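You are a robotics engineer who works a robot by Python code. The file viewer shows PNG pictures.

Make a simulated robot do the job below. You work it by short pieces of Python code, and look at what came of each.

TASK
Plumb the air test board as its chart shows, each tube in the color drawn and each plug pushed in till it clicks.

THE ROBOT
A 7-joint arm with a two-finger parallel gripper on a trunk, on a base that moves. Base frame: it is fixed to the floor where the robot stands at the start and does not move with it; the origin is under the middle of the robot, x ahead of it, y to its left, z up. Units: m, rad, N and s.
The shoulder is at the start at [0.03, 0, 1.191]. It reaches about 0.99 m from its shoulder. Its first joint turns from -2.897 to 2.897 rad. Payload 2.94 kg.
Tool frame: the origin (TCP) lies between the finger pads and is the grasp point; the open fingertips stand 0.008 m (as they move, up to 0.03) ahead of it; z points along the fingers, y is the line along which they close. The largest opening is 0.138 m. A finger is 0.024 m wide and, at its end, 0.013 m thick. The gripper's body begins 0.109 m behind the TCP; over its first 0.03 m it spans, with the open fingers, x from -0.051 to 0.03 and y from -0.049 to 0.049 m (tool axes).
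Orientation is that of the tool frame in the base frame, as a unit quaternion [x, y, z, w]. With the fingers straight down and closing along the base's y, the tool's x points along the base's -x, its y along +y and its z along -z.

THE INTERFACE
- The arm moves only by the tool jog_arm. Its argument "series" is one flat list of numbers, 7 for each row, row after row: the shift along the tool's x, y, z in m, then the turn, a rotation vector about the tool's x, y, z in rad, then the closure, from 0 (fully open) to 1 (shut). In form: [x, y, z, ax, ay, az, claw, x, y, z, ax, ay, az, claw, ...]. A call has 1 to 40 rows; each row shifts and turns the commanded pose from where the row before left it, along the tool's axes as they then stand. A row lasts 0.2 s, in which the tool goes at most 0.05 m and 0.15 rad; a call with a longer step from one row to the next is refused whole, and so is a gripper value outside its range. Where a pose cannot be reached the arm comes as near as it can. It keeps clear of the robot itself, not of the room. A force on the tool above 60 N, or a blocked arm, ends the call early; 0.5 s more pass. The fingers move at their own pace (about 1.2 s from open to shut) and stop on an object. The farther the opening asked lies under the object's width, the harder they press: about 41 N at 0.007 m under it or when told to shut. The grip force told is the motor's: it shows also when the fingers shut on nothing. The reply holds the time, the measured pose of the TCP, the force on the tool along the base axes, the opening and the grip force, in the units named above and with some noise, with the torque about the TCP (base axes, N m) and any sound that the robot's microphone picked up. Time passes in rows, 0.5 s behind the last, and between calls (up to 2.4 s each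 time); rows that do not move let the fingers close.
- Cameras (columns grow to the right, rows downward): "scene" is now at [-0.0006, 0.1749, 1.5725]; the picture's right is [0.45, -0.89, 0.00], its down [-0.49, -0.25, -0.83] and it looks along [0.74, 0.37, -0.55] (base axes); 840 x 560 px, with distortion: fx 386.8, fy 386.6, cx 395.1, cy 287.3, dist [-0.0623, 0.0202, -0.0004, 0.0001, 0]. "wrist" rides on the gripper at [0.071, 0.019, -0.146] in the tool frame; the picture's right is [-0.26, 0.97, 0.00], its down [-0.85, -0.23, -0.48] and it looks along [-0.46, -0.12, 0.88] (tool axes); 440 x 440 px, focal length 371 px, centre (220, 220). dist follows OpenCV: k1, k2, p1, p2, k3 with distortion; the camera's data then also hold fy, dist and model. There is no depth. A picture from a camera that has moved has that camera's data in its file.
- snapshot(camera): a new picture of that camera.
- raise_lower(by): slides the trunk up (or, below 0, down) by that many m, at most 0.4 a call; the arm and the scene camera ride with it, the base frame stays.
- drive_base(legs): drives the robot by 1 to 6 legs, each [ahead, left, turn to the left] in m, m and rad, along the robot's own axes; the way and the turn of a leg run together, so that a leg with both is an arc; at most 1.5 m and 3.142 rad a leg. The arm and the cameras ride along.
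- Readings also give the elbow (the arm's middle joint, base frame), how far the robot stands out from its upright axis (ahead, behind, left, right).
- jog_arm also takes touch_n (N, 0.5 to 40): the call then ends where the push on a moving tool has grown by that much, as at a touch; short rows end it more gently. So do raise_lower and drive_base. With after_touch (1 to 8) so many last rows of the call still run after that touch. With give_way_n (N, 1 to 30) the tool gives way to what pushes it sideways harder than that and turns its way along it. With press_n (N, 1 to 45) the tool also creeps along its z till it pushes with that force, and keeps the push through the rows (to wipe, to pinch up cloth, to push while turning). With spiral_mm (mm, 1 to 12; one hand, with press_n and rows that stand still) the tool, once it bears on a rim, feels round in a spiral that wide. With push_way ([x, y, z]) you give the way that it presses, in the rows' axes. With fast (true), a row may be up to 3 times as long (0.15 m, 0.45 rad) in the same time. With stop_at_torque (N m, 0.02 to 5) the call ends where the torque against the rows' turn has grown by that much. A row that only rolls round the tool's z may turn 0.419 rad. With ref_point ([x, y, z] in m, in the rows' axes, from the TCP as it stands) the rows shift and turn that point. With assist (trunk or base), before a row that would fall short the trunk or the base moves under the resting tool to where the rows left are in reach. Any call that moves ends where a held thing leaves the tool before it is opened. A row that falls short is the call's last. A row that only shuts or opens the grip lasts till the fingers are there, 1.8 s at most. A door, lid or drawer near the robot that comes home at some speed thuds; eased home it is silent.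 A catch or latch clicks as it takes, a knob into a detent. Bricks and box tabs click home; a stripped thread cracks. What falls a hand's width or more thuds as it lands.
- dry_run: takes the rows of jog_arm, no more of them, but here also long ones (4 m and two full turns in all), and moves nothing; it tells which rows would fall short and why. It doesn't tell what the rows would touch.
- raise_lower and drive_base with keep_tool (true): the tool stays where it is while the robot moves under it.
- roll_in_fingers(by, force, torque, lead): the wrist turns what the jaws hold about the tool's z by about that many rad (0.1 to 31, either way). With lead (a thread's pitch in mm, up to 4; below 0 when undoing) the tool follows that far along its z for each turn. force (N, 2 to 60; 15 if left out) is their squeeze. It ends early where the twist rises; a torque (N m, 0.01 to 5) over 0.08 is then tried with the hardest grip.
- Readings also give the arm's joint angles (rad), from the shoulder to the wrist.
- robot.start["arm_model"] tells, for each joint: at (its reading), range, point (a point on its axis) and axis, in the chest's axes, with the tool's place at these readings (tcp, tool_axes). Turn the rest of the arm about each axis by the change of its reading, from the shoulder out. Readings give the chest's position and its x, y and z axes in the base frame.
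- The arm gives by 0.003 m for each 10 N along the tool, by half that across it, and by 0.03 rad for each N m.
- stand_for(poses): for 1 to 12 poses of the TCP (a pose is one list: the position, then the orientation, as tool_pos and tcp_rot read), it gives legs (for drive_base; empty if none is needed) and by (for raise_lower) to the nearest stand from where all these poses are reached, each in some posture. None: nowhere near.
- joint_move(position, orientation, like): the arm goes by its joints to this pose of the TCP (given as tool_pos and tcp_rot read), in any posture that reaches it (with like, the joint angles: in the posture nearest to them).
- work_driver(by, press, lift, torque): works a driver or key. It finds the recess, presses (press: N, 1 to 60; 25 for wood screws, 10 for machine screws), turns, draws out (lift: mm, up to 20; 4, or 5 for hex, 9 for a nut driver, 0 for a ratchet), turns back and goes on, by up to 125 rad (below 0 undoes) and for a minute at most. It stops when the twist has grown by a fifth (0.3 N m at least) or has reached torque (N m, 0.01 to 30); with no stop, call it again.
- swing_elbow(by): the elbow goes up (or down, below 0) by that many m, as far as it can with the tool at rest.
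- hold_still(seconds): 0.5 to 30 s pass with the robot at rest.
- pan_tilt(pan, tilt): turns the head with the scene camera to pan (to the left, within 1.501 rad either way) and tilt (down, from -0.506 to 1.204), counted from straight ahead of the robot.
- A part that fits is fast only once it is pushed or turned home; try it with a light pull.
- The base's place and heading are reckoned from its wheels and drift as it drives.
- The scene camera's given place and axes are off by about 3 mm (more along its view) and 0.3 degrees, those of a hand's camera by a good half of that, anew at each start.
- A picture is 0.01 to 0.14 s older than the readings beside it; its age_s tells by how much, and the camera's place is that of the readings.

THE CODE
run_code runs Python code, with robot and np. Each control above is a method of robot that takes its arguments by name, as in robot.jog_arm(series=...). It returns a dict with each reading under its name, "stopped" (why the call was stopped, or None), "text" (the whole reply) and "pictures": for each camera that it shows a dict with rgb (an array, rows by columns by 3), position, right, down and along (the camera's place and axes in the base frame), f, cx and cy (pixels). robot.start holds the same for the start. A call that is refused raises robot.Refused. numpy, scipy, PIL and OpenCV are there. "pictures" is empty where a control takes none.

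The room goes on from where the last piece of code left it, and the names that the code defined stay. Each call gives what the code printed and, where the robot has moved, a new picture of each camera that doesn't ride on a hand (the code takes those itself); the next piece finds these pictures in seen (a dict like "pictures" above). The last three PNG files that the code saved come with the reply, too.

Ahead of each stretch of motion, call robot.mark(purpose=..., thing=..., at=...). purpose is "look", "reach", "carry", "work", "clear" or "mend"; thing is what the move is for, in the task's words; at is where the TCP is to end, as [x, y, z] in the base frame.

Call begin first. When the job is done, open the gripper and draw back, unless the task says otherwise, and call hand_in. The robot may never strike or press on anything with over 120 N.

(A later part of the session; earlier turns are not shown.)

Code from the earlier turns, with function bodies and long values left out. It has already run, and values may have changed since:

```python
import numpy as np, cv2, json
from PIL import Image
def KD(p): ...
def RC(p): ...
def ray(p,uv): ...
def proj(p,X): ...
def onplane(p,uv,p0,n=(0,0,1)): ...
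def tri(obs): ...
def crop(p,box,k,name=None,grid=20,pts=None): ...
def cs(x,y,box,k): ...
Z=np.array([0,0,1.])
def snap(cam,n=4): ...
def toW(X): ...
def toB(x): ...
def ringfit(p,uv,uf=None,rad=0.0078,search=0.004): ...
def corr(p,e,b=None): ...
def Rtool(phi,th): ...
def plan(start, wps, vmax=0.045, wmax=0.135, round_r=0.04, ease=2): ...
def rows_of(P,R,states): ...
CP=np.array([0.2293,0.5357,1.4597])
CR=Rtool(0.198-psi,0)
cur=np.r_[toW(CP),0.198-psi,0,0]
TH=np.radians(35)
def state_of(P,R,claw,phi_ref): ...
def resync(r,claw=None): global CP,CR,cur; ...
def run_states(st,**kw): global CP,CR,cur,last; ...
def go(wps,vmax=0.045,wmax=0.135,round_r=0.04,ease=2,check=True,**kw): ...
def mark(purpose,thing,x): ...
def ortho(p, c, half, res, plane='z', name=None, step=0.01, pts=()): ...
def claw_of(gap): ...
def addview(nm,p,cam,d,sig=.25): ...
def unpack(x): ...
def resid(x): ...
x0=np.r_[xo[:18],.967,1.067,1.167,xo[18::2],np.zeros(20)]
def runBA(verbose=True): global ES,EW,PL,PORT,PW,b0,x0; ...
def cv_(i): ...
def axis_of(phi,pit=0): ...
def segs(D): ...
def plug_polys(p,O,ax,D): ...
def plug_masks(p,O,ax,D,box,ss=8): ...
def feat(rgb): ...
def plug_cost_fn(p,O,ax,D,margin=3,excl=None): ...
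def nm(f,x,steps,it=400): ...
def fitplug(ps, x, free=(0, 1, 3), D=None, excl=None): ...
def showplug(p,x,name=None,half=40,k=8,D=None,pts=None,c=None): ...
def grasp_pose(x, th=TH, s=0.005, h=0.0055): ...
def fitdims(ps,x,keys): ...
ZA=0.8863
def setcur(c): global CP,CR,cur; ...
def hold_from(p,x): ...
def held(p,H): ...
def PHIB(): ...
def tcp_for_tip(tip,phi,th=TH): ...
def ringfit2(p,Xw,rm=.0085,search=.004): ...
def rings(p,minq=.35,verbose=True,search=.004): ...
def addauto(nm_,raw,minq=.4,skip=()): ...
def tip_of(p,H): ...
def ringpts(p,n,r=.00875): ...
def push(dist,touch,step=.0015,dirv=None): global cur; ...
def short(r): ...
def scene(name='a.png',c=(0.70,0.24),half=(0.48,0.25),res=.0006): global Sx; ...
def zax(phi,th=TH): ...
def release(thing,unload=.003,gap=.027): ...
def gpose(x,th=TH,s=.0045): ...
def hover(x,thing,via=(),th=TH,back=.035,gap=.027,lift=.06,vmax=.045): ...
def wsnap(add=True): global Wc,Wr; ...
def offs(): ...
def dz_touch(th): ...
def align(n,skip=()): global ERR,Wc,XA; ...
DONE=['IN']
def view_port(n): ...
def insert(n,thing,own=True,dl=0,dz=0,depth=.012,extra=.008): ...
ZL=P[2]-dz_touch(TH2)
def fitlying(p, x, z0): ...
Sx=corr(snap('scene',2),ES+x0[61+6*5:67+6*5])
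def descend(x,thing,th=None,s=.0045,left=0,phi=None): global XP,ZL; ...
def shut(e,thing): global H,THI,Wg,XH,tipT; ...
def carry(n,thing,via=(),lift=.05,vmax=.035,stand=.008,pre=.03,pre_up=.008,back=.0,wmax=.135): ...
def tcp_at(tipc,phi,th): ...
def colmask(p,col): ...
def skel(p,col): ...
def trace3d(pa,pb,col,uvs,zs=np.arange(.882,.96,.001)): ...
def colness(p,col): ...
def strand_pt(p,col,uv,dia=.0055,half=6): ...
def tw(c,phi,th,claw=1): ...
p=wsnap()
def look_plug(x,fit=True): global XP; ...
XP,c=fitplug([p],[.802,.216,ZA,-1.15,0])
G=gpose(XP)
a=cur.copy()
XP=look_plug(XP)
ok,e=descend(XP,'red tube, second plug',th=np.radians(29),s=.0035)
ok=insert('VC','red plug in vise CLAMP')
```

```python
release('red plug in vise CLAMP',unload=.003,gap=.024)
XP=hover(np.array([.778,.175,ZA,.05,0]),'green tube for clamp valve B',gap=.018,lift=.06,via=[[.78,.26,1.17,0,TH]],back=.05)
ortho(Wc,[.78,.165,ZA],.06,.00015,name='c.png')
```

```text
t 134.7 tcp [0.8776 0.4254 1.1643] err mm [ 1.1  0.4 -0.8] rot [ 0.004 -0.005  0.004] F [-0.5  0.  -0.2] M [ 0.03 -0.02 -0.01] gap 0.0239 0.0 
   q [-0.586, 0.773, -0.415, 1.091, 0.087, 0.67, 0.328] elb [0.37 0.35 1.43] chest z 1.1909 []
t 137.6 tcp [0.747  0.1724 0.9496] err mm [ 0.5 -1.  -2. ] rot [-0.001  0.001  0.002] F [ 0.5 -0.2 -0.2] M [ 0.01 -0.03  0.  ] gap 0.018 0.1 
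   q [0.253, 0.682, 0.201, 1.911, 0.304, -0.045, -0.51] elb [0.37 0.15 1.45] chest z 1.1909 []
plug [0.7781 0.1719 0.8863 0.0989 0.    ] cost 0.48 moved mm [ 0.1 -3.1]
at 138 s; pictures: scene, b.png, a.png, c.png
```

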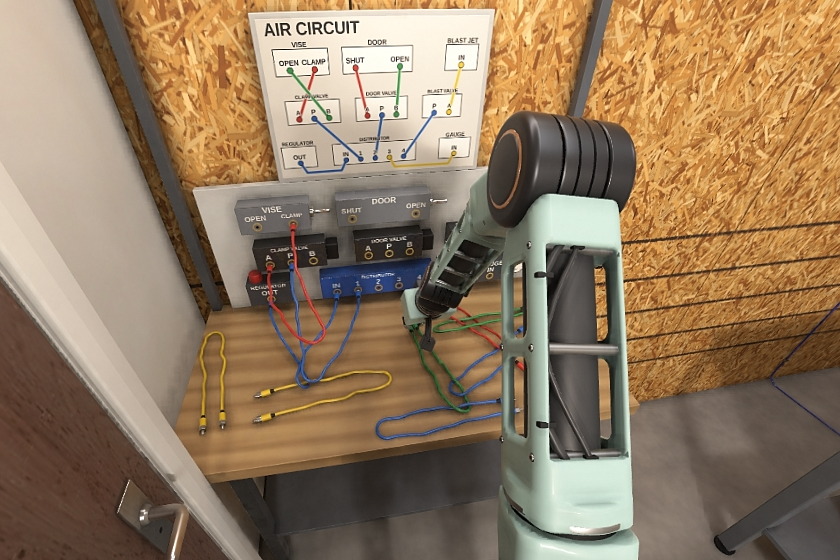

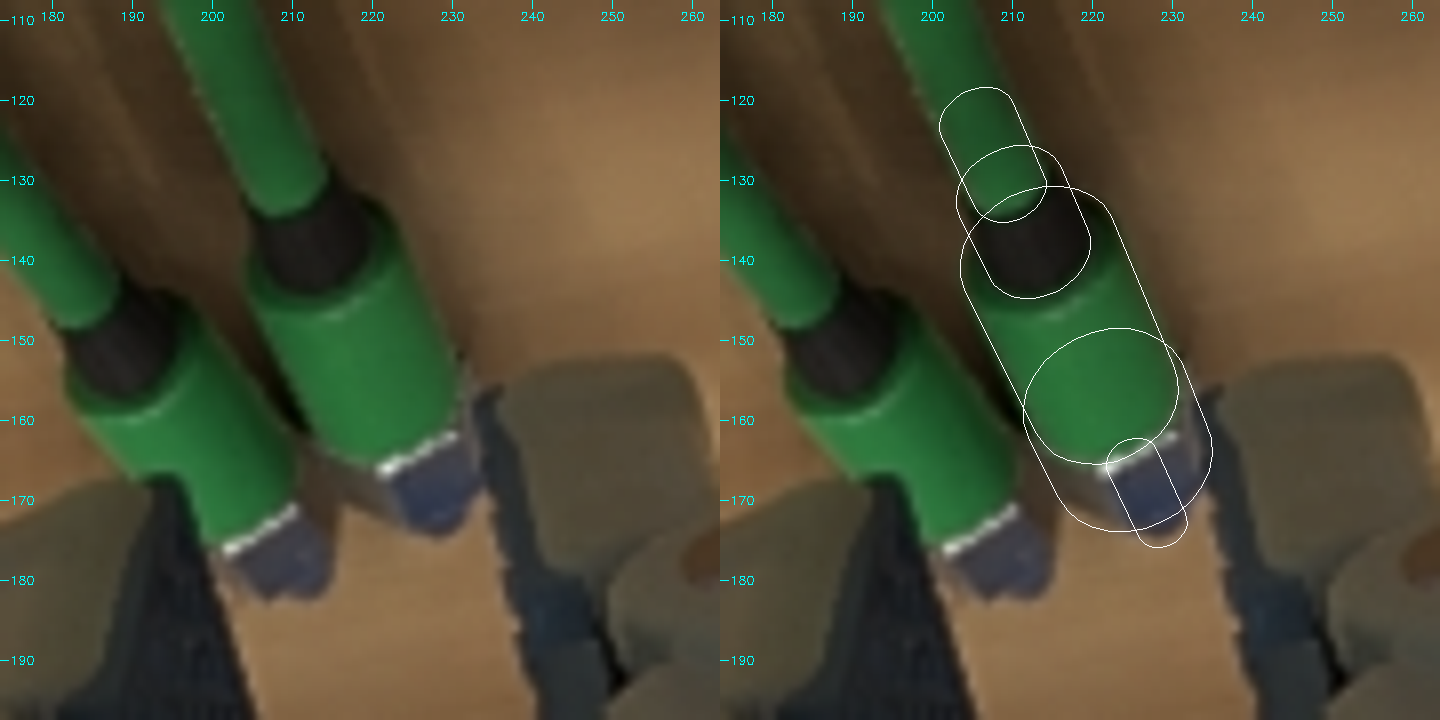

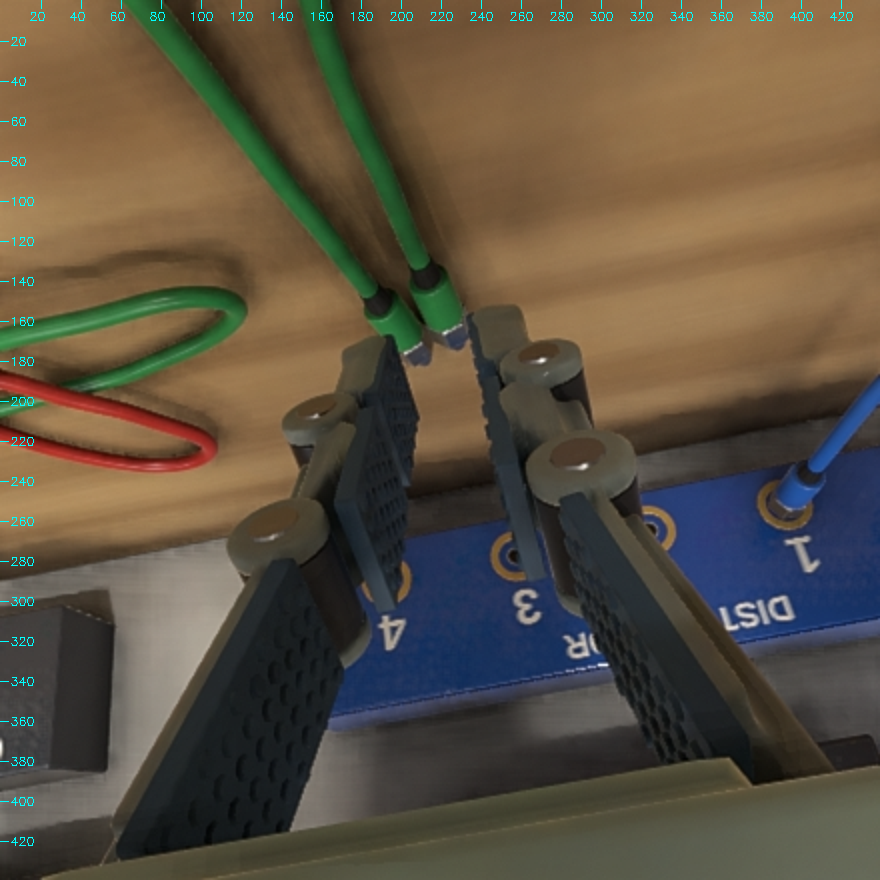

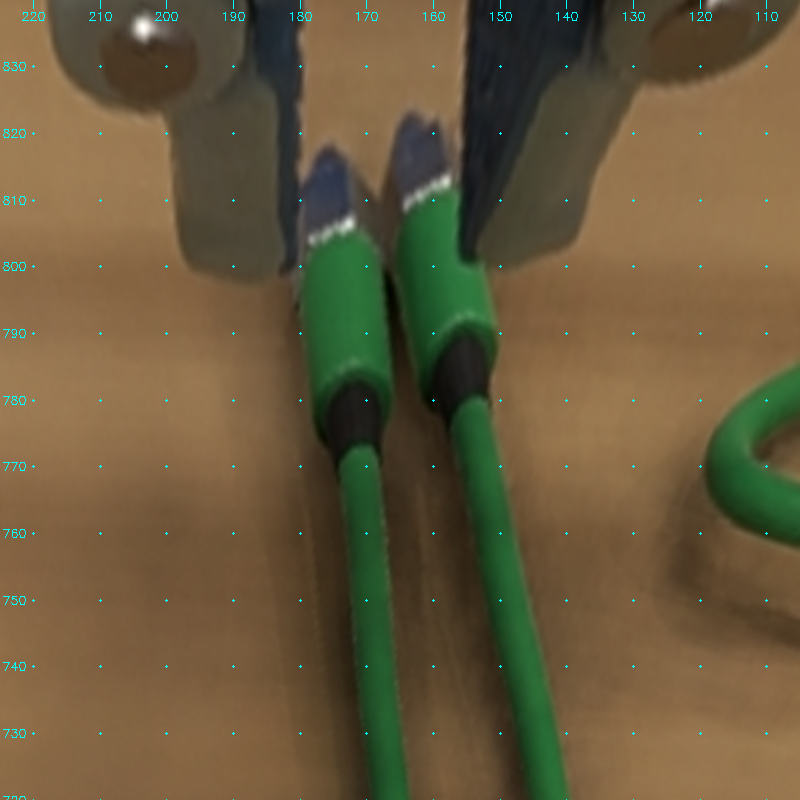

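```python
XG=XP.copy();off=offs();ph=.09
def cornerpose(u,l,h,phi,gap,th=TH):  # pads' low corner at (u,l), h above the bench
    G=gpose(np.array([u,l,ZA,phi,0]),th,s=0)-off+Z*h;return np.r_[G,phi,th,claw_of(gap)]
mark('reach','green tube plug',gpose(XG))
w=cornerpose(.743,.1695,.0015,ph,.0105)
st=plan(cur,[cornerpose(.741,.1695,.016,ph,.0105),w],vmax=.005,ease=0,round_r=.006)
r=run_states(st,touch_n=3)
if not r['stopped']:
    w2=w.copy();w2[5]=claw_of(.046)
    run_states(np.array([w2]))
p=wsnap();crop(p,(0,0,440,440),2,'a.png');ortho(p,[.78,.165,ZA],.06,.00015,name='c.png')
```

```text
t 139.8 tcp [0.7356 0.1689 0.9121] err mm [ 0.5 -1.  -2.1] rot [-0.003  0.001  0.002] F [-0.6 -0.4  0.6] M [0.03 0.   0.03] gap 0.0105 0.0 
   q [0.349, 0.766, 0.29, 1.937, 0.229, -0.136, -0.539] elb [0.39 0.12 1.43] chest z 1.1908 []
t 140.6 tcp [0.7356 0.1688 0.9122] err mm [ 0.4 -1.1 -2. ] rot [-0.003  0.001  0.002] F [ 0.  -0.7  0.1] M [ 0.03  0.   -0.01] gap 0.0458 0.2 
   q [0.349, 0.766, 0.29, 1.937, 0.227, -0.136, -0.541] elb [0.39 0.12 1.43] chest z 1.1908 ['mean force: [0.28, 0.34, 0.19]']
at 141 s; pictures: scene, a.png, c.png
```

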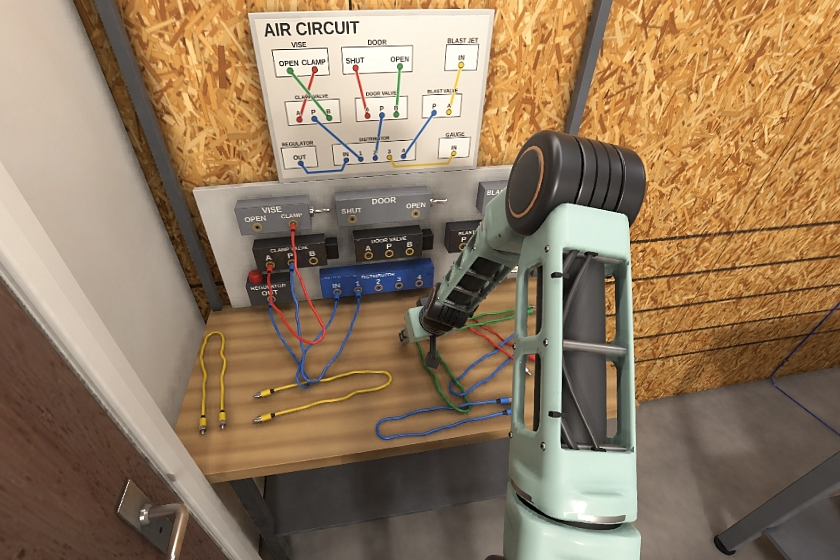

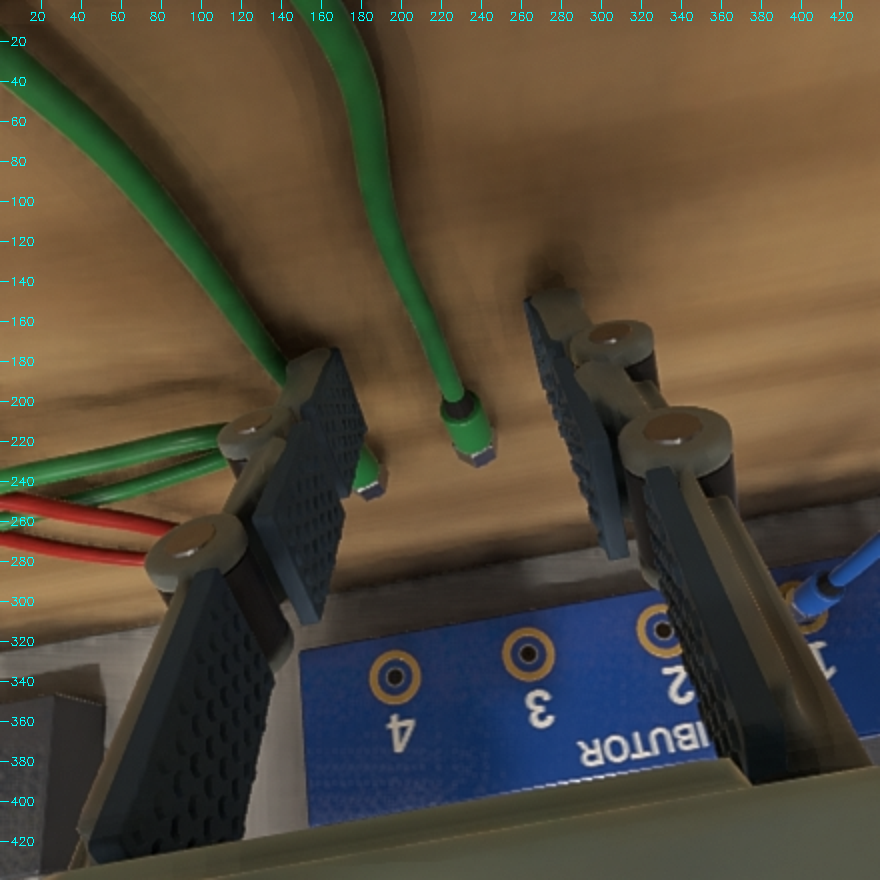

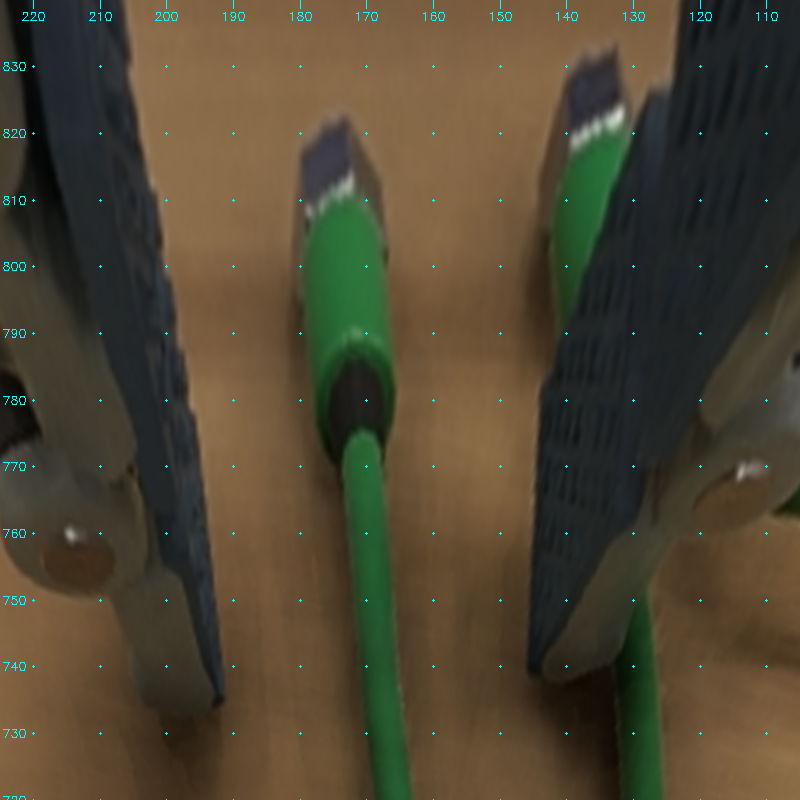

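```python
def descend(x,thing,th=None,s=.0045,left=0,phi=None,high=True,gap=None,touch=2.5):
    global XP,ZL
    th=cur[4] if th is None else th;phi=x[3] if phi is None else phi
    def gp(x):
        c=x[:3]+axis_of(x[3])*.006-axis_of(phi)*.006
        return gpose(np.r_[c,phi,0],th,s)
    off=offs();G=gp(x)-off+np.cross(Z,axis_of(phi))*left;c=cur[5] if gap is None else claw_of(gap)
    mark('reach',thing,G)
    a=np.r_[G+Z*.0035,phi,th,c]
    m=np.r_[G+Z*.016-axis_of(phi)*.004,phi,th,c] if high else np.r_[G+Z*.0035-axis_of(phi)*.022,phi,th,c]
    st=np.vstack([plan(cur,[m,a],vmax=.005,wmax=.03,ease=0,round_r=.008),plan(a,[np.r_[G-Z*.005,phi,th,c]],vmax=.0013,ease=0)])
    r=run_states(st,touch_n=touch)
    P=toW(np.array(r['tool_pos']));setcur(np.r_[P-off,phi,th,c])
    ZL=P[2]-dz_touch(th);print('   touch',bool(r['stopped']),'plug axis z by touch',round(ZL,4))
    ok=bool(r['stopped']) and abs(ZL-ZA)<.003
    p=wsnap();x=x.copy()
    XP,cst=fitlying(p,x,ZL if ok else ZA)
    e=gp(XP)-P;ax=axis_of(cur[3]);e=np.array([e@ax,e@np.cross(Z,ax)])
    print('   plug',XP,'cost %.2f'%cst,'want shift (along,left) mm',(e*1e3).round(1),'yaw diff %.3f'%(XP[3]-cur[3]))
    showplug(p,XP,'b.png',half=45);crop(p,(0,0,440,440),2,'a.png')
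    return ok and abs(e[1])<.004 and abs(e[0])<.005 and cst<.75,e
addauto('h',Wr,skip=DONE)
XG,c=fitplug([p],XG);print(XG,c)
ok,e=descend(XG,'green tube plug',high=False,gap=.024)
if ok: print(shut(e,'green tube plug'))
```

```text
ring D2 d(l,z) mm [-0.3  0.7] q 0.62 r 8.90 w 3.79
   ring D3 d(l,z) mm [-0.6  0.6] q 1.00 r 8.88 w 3.76
   ring D4 d(l,z) mm [-0.7  0.6] q 1.00 r 8.88 w 3.81
[0.779  0.1717 0.8863 0.0964 0.    ] 0.33606256855449834
t 144.3 tcp [0.7748 0.1723 0.9112] err mm [-0.9 -0.2  3.6] rot [-0.003  0.     0.002] F [0.4 0.1 1.5] M [-0.02 -0.03  0.01] gap 0.0248 0.0 
   q [0.278, 0.824, 0.232, 1.785, 0.244, -0.047, -0.531] elb [0.41 0.14 1.41] chest z 1.1908 ['stopped in row 15: the force on the tool changed by as much as was asked; the commanded pose now lies on the r']
   resynced [0.7748 0.1723 0.9112 0.0987 0.6104 0.8261]
   touch True plug axis z by touch 0.8867
   plug [0.7778 0.1729 0.8867 0.1018 0.0002] cost 0.46 want shift (along,left) mm [0.1 0.3] yaw diff 0.005
t 145.2 tcp [0.777  0.1715 0.9105] err mm [ 2.6 -1.9 -3. ] rot [-0.003  0.     0.002] F [-0.4 -0.  -1. ] M [-0.03  0.03 -0.01] gap 0.0124 41.0 
   q [0.276, 0.826, 0.23, 1.782, 0.244, -0.045, -0.531] elb [0.4  0.14 1.41] chest z 1.1908 []
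   held [0.7785 0.1703 0.8867 0.0964 0.    ] cost 0.72 free pitch 0.034 tip in tool [-0.0188 -0.0014  0.0422]
True
at 146 s; pictures: scene, b.png, a.png, c.png
```

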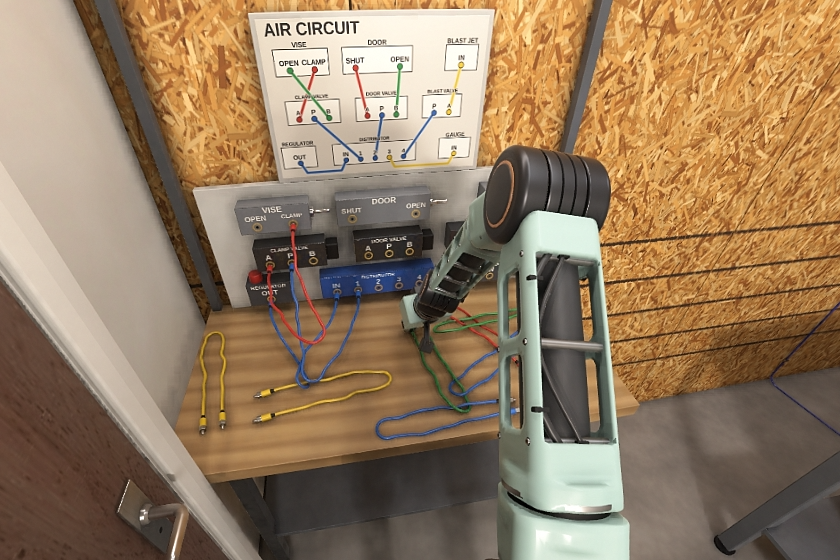

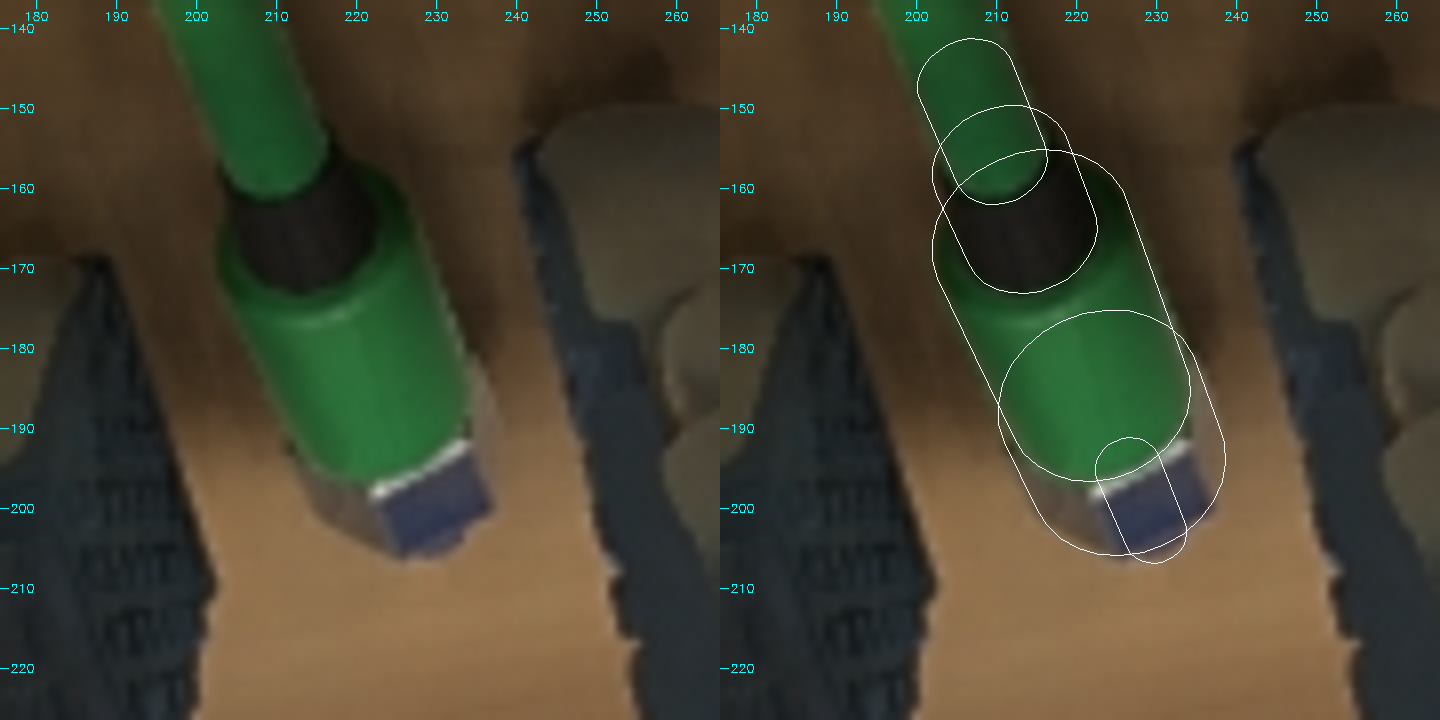

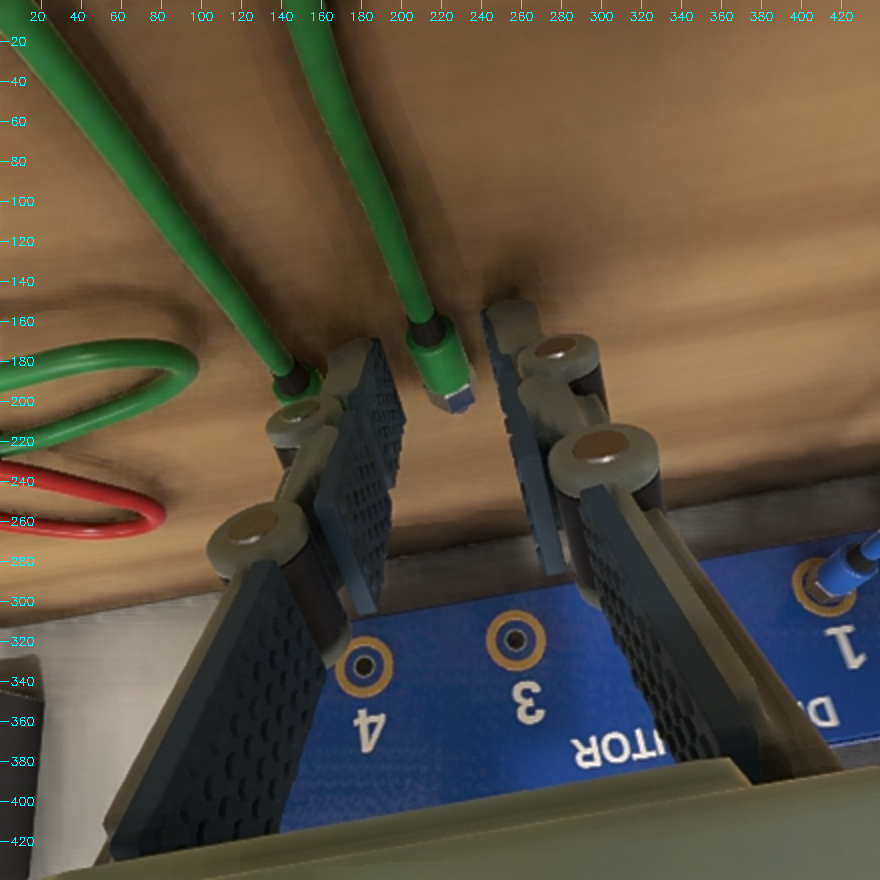

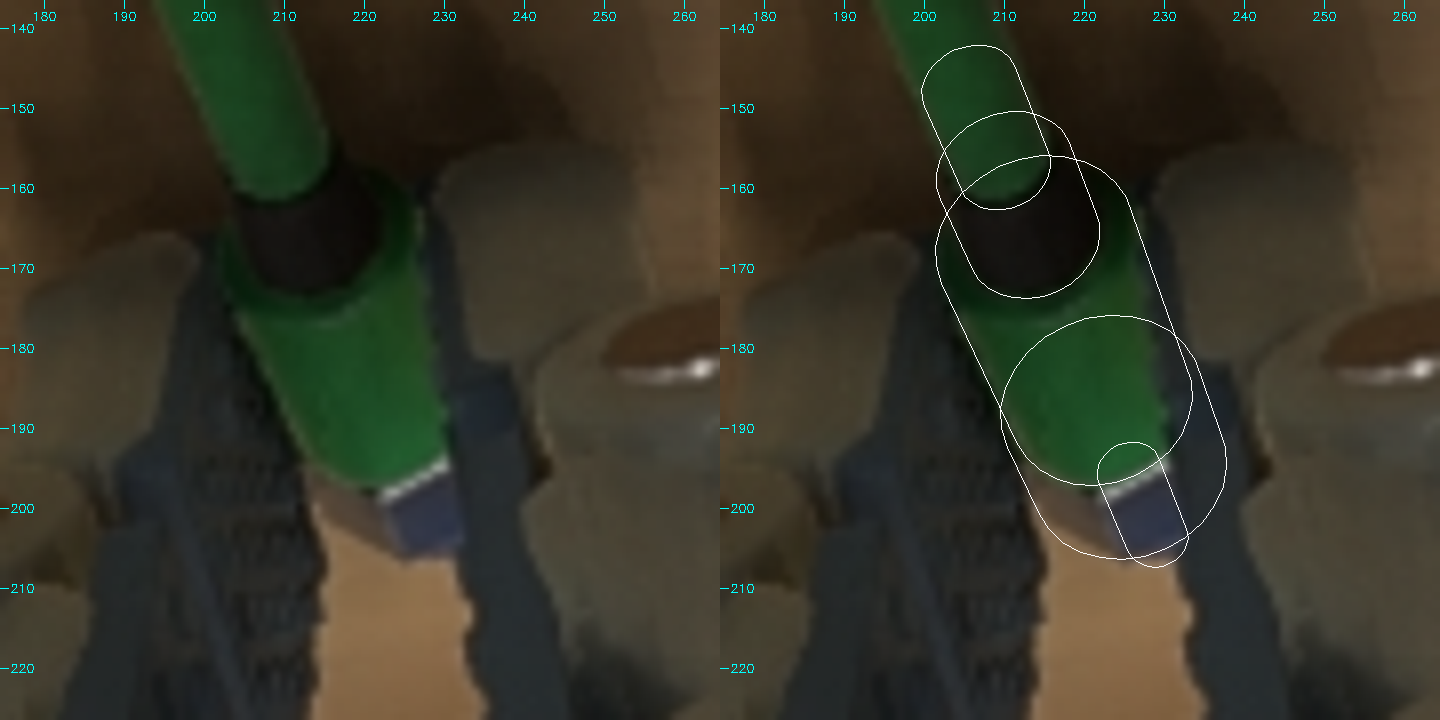

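```python
mark('carry','green tube, up out of the blue tubes',[.64,.15,1.47])
go([[.76,.17,1.02,.1,TH,1],[.69,.16,1.16,.1,np.radians(45),1],[.64,.15,1.34,.1,np.radians(55),1]],vmax=.03)
p=wsnap();crop(p,(0,0,440,440),2,'a.png');S_=snap('scene',2);crop(S_,(180,100,660,500),3,'b.png')
```

```text
t 150.9 tcp [0.642  0.1493 1.3369] err mm [ 2.  -0.7 -3.1] rot [-0.003  0.003 -0.001] F [ 0.   0.2 -0.3] M [-0.03 -0.    0.06] gap 0.0124 41.1 
   q [2.136, 0.464, 2.206, 2.044, -0.525, 0.449, 0.18] elb [0.08 0.07 1.52] chest z 1.1909 []
at 152 s; pictures: scene, a.png, b.png
```

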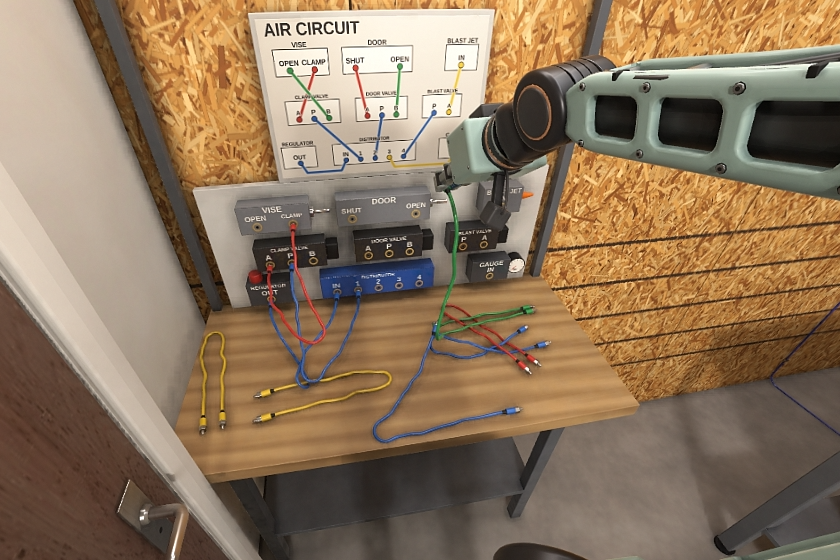

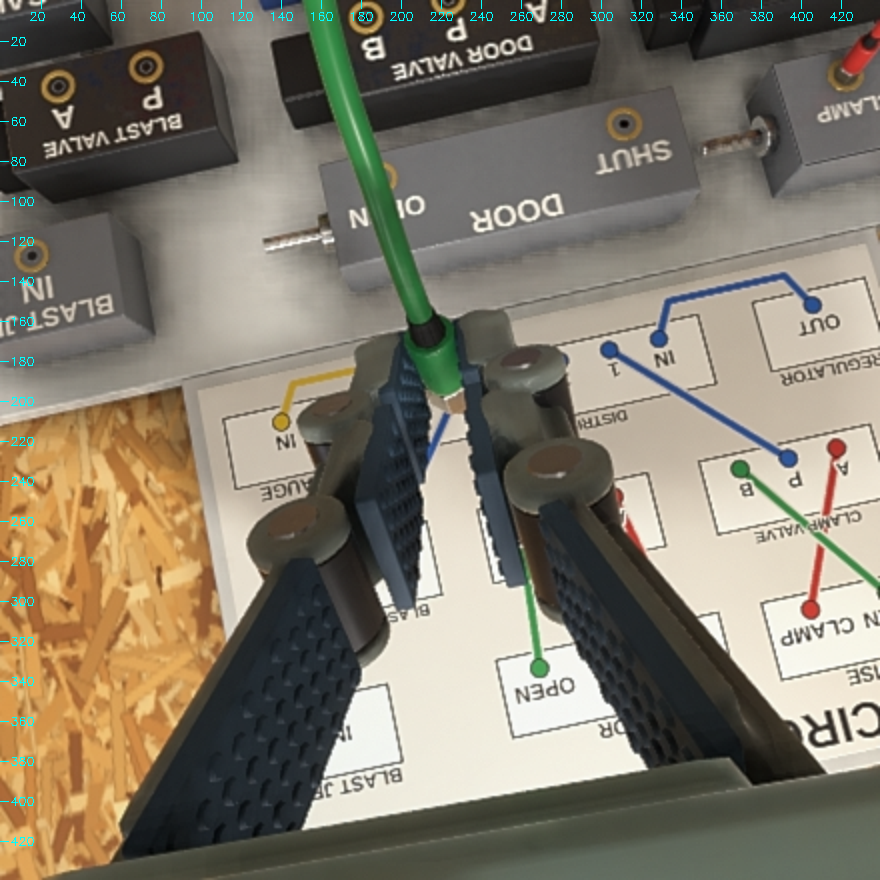

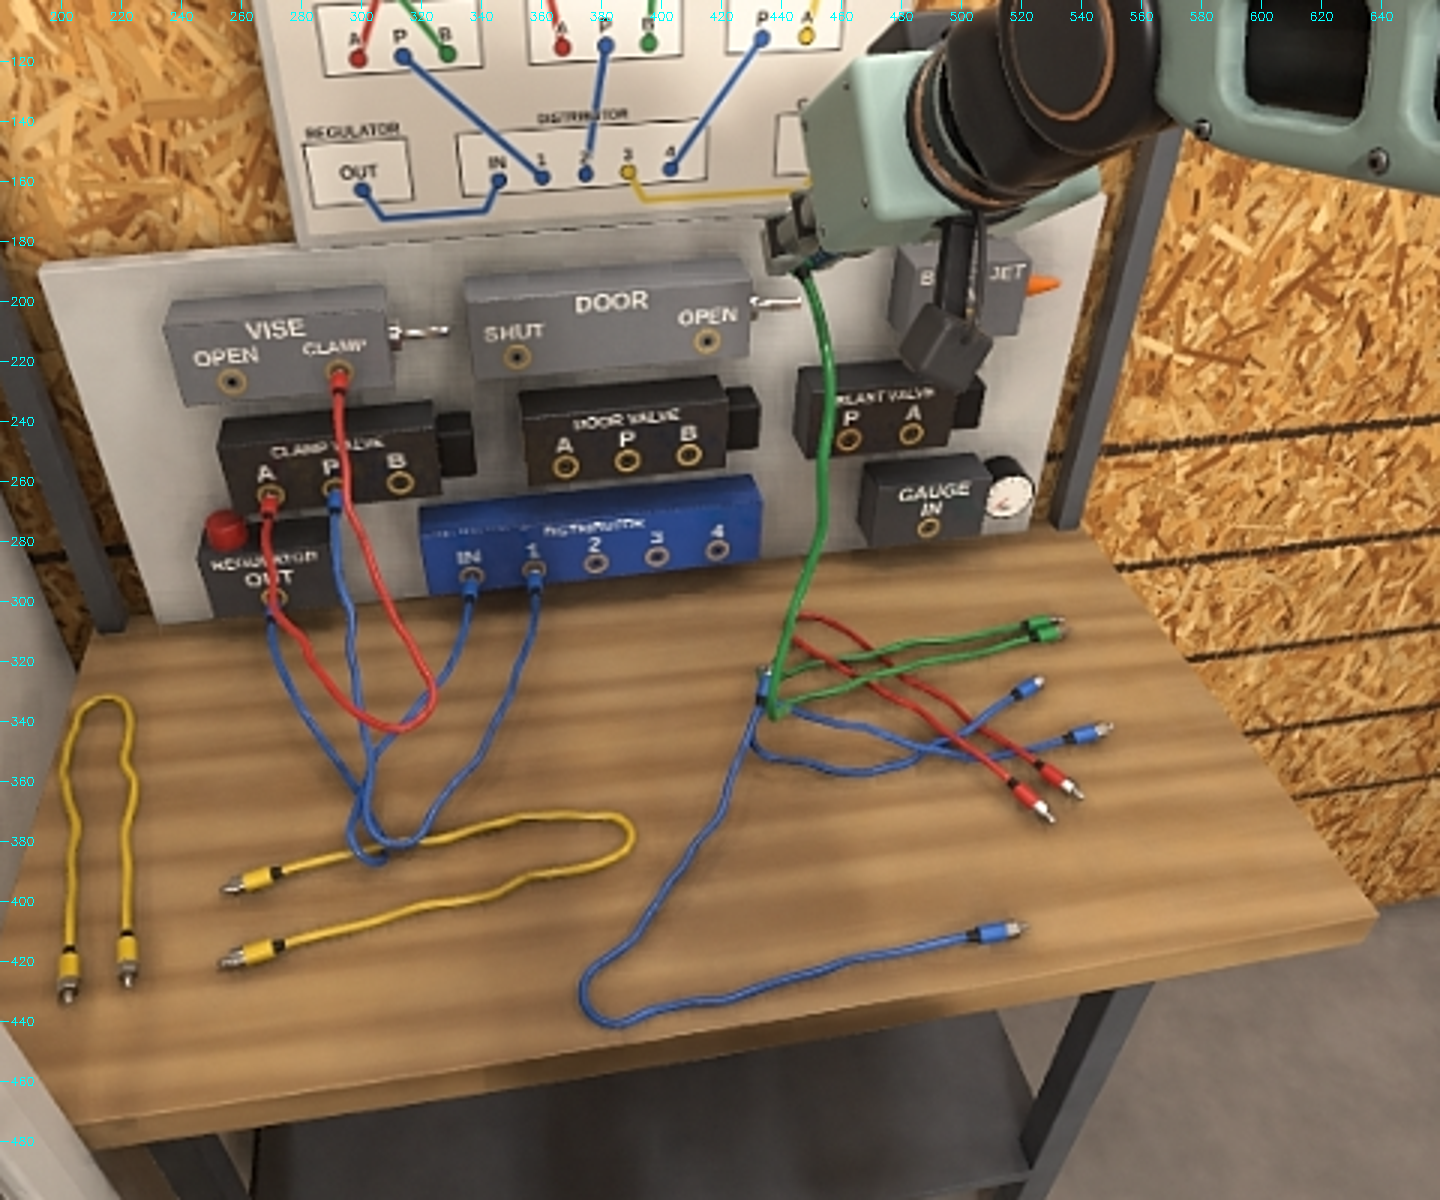

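```python
S_=snap('scene',6);crop(S_,(405,290,505,375),12,'b.png',grid=10)
for wps in ([[.66,.15,1.47,.1,np.radians(60),1]],[[.70,.18,1.47,.1,np.radians(60),1]]):
    print(robot.dry_run(series=rows_of(CP,CR,plan(cur,wps,.03)))['text'])
```

```text
every row is in reach
every row is in reach
at 152 s; pictures: scene, b.png
```

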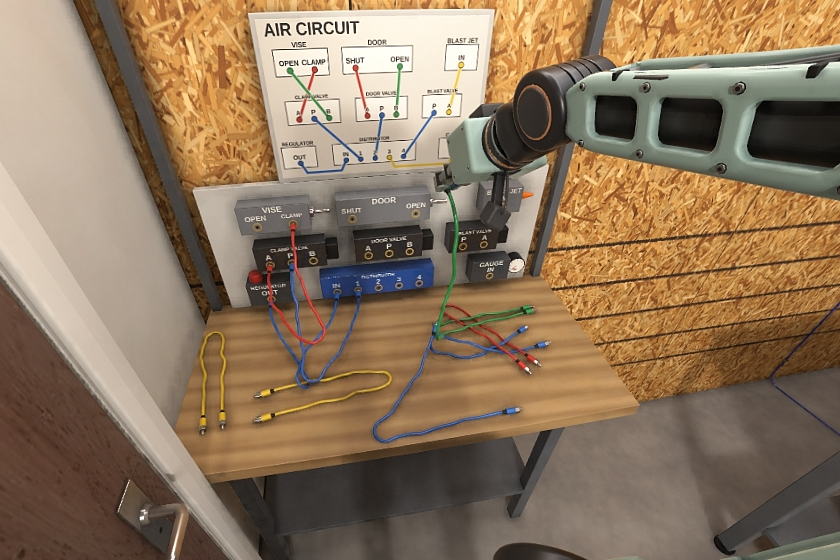

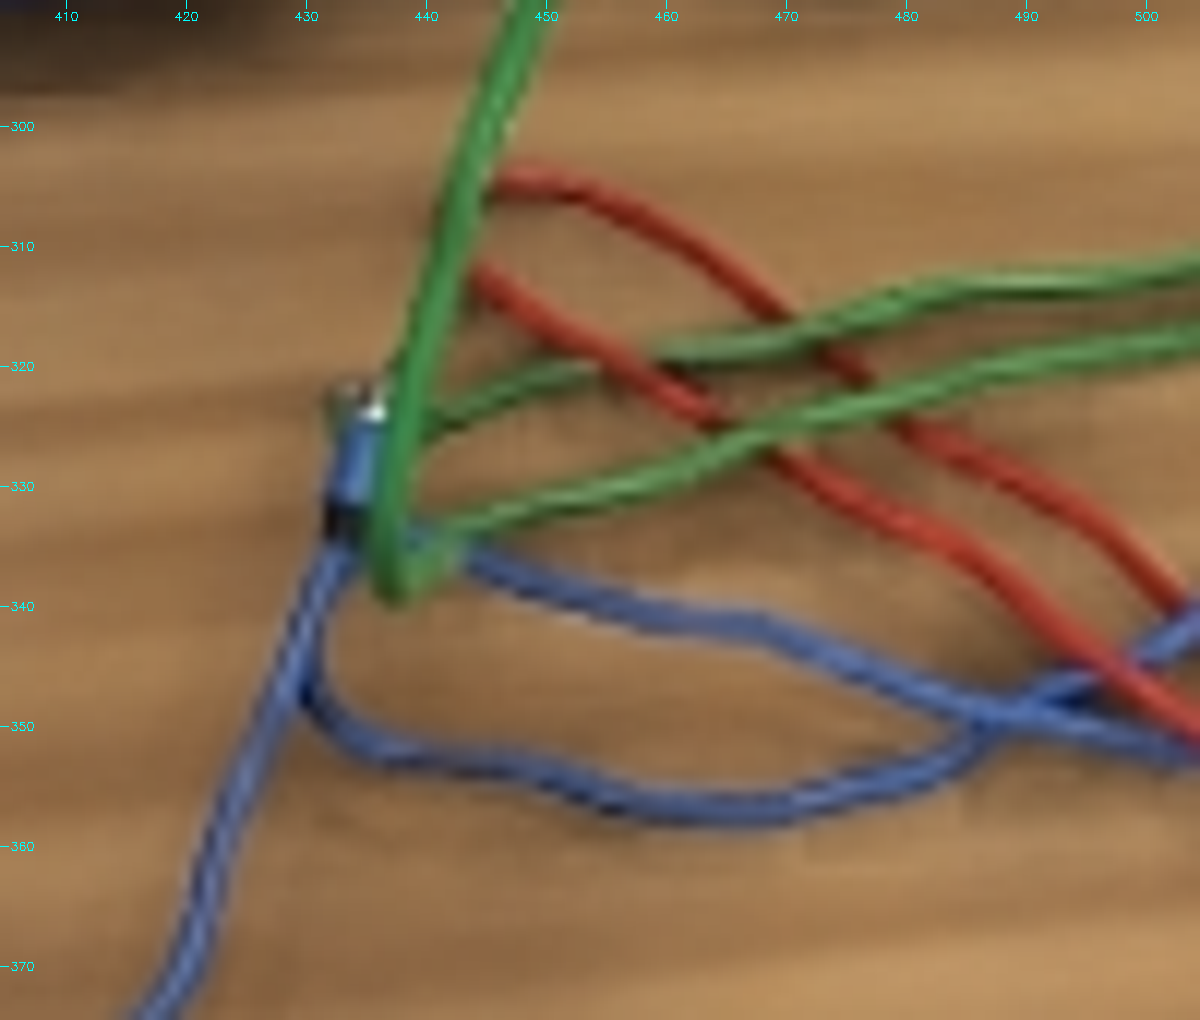

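```python
go([[.69,.15,1.49,.1,np.radians(60),1]],vmax=.025)
S_=snap('scene',3);crop(S_,(300,60,660,460),3,'b.png')
```

```text
t 154.5 tcp [0.6922 0.1491 1.4867] err mm [ 2.2 -0.9 -3.3] rot [-0.003  0.001 -0.005] F [-0.3  0.3 -0.6] M [-0.01 -0.04 -0.03] gap 0.0124 40.7 
   q [1.862, 0.393, 2.061, 1.576, -0.431, 0.703, 0.089] elb [0.12 0.09 1.53] chest z 1.1909 []
at 156 s; pictures: scene, b.png
```

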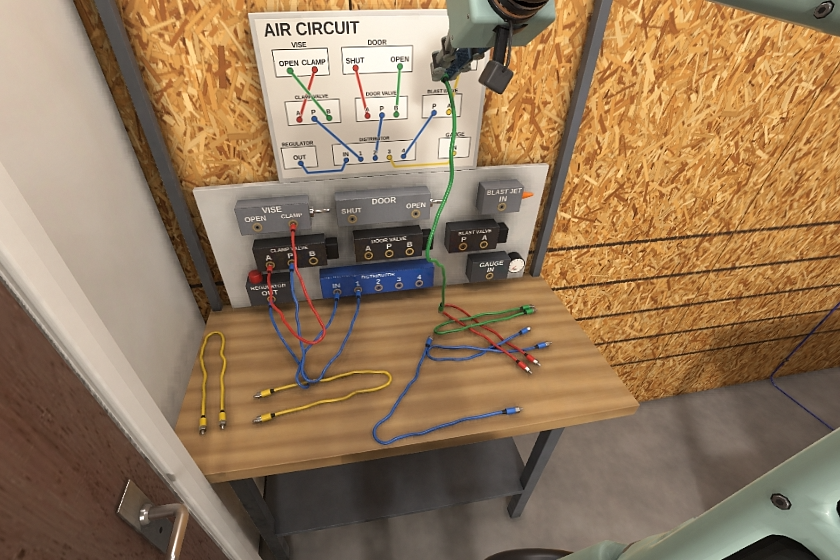

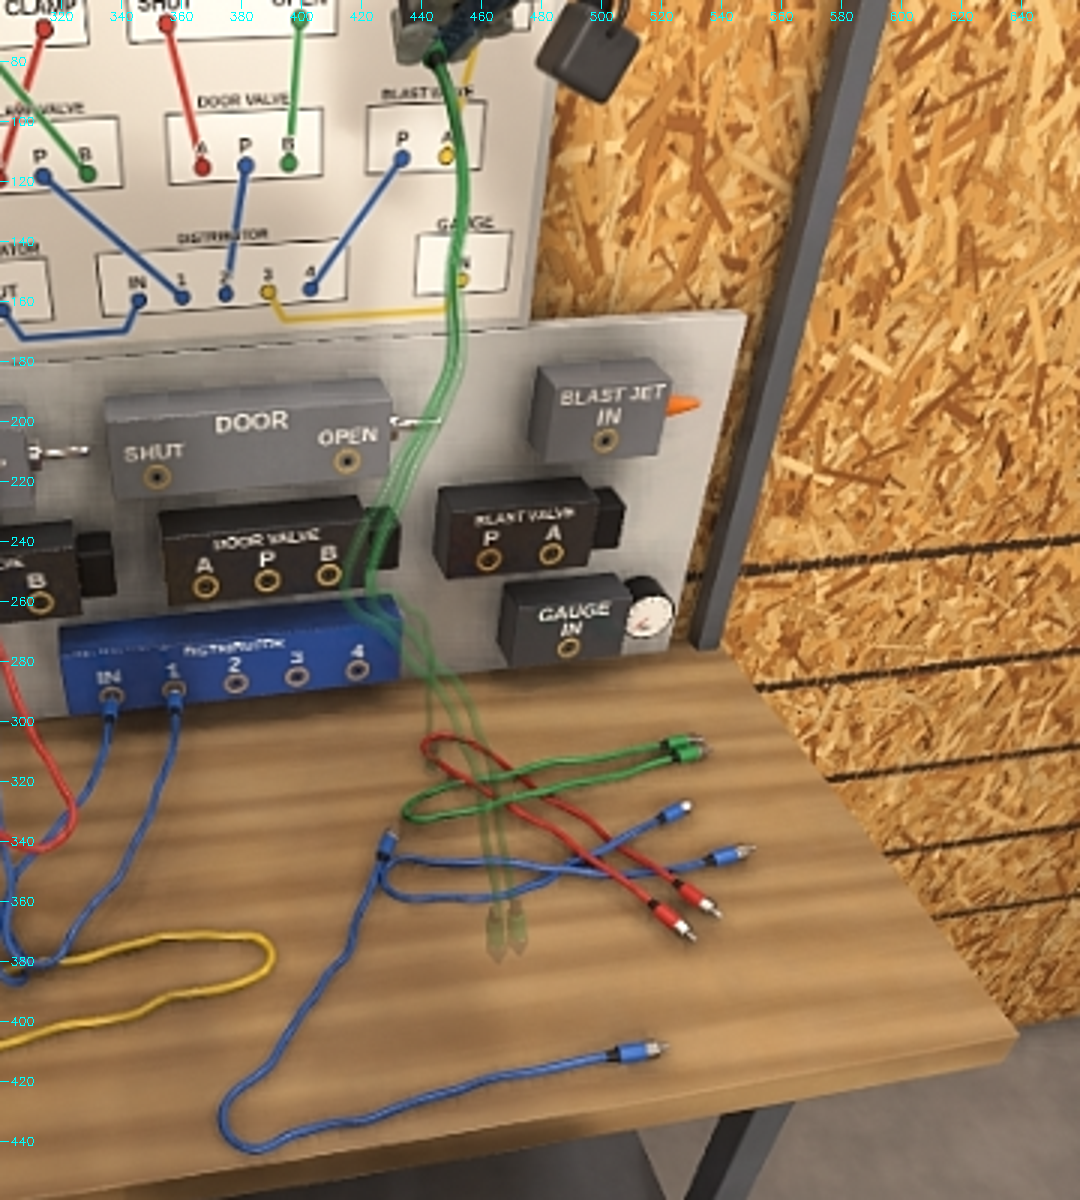

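```python
ims=[]
for i in range(4):
    q=robot.snapshot(camera='scene');ims.append(crop(q['pictures']['scene'],(380,200,520,420),3));print(q['text'])
Image.fromarray(np.hstack(ims)).save('b.png')
```

```text
taken
taken
taken
taken
at 160 s; pictures: b.png
```

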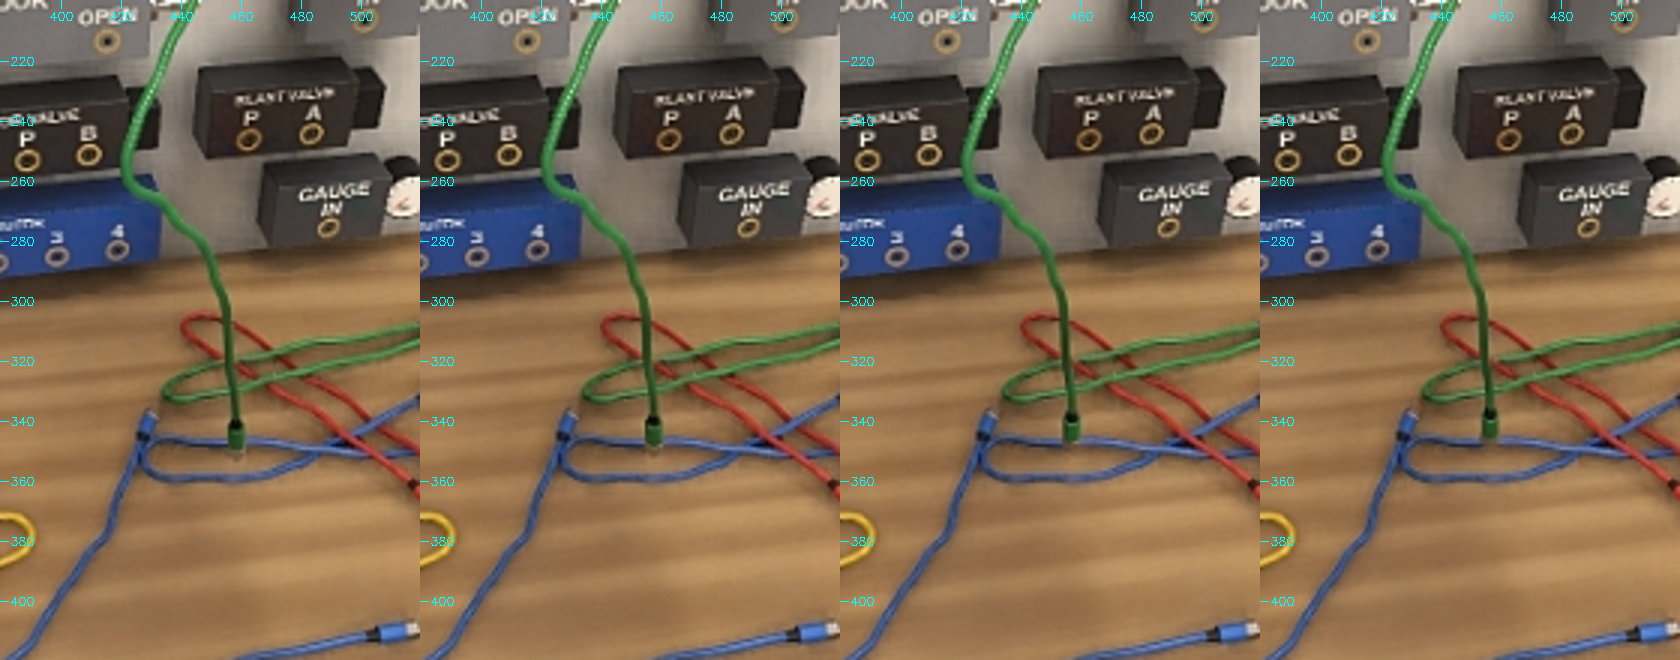

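```python
Sc=corr(q['pictures']['scene'],ES+x0[61+6*5:67+6*5]);print([toW(onplane(Sc,(457,345),z)).round(3) for z in(.90,.93,.96)])
mark('carry','green tube plug to clamp valve B',tcp_for_tip(PW['CB'],PHIB()))
go([[.785,.25,1.475,-.3,np.radians(55),1],[.79,.275,1.39,-.3,np.radians(50),1],[.79,.30,1.30,-.3,np.radians(45),1]],vmax=.018,ease=4)
scene('a.png');crop(Sx,(200,100,600,460),3,'b.png')
```

```text
[array([0.695, 0.079, 0.9  ]), array([0.668, 0.091, 0.93 ]), array([0.642, 0.102, 0.96 ])]
t 165.2 tcp [0.7918 0.2987 1.298 ] err mm [ 1.8 -1.3 -2. ] rot [-0.004 -0.003  0.   ] F [-0.2  0.8 -1.2] M [ 0.02 -0.01  0.02] gap 0.0124 40.2 
   q [2.059, -0.578, 1.943, 1.428, 0.33, 0.724, 0.286] elb [0.26 0.38 1.49] chest z 1.1914 []
at 165 s; pictures: scene, a.png, b.png
```

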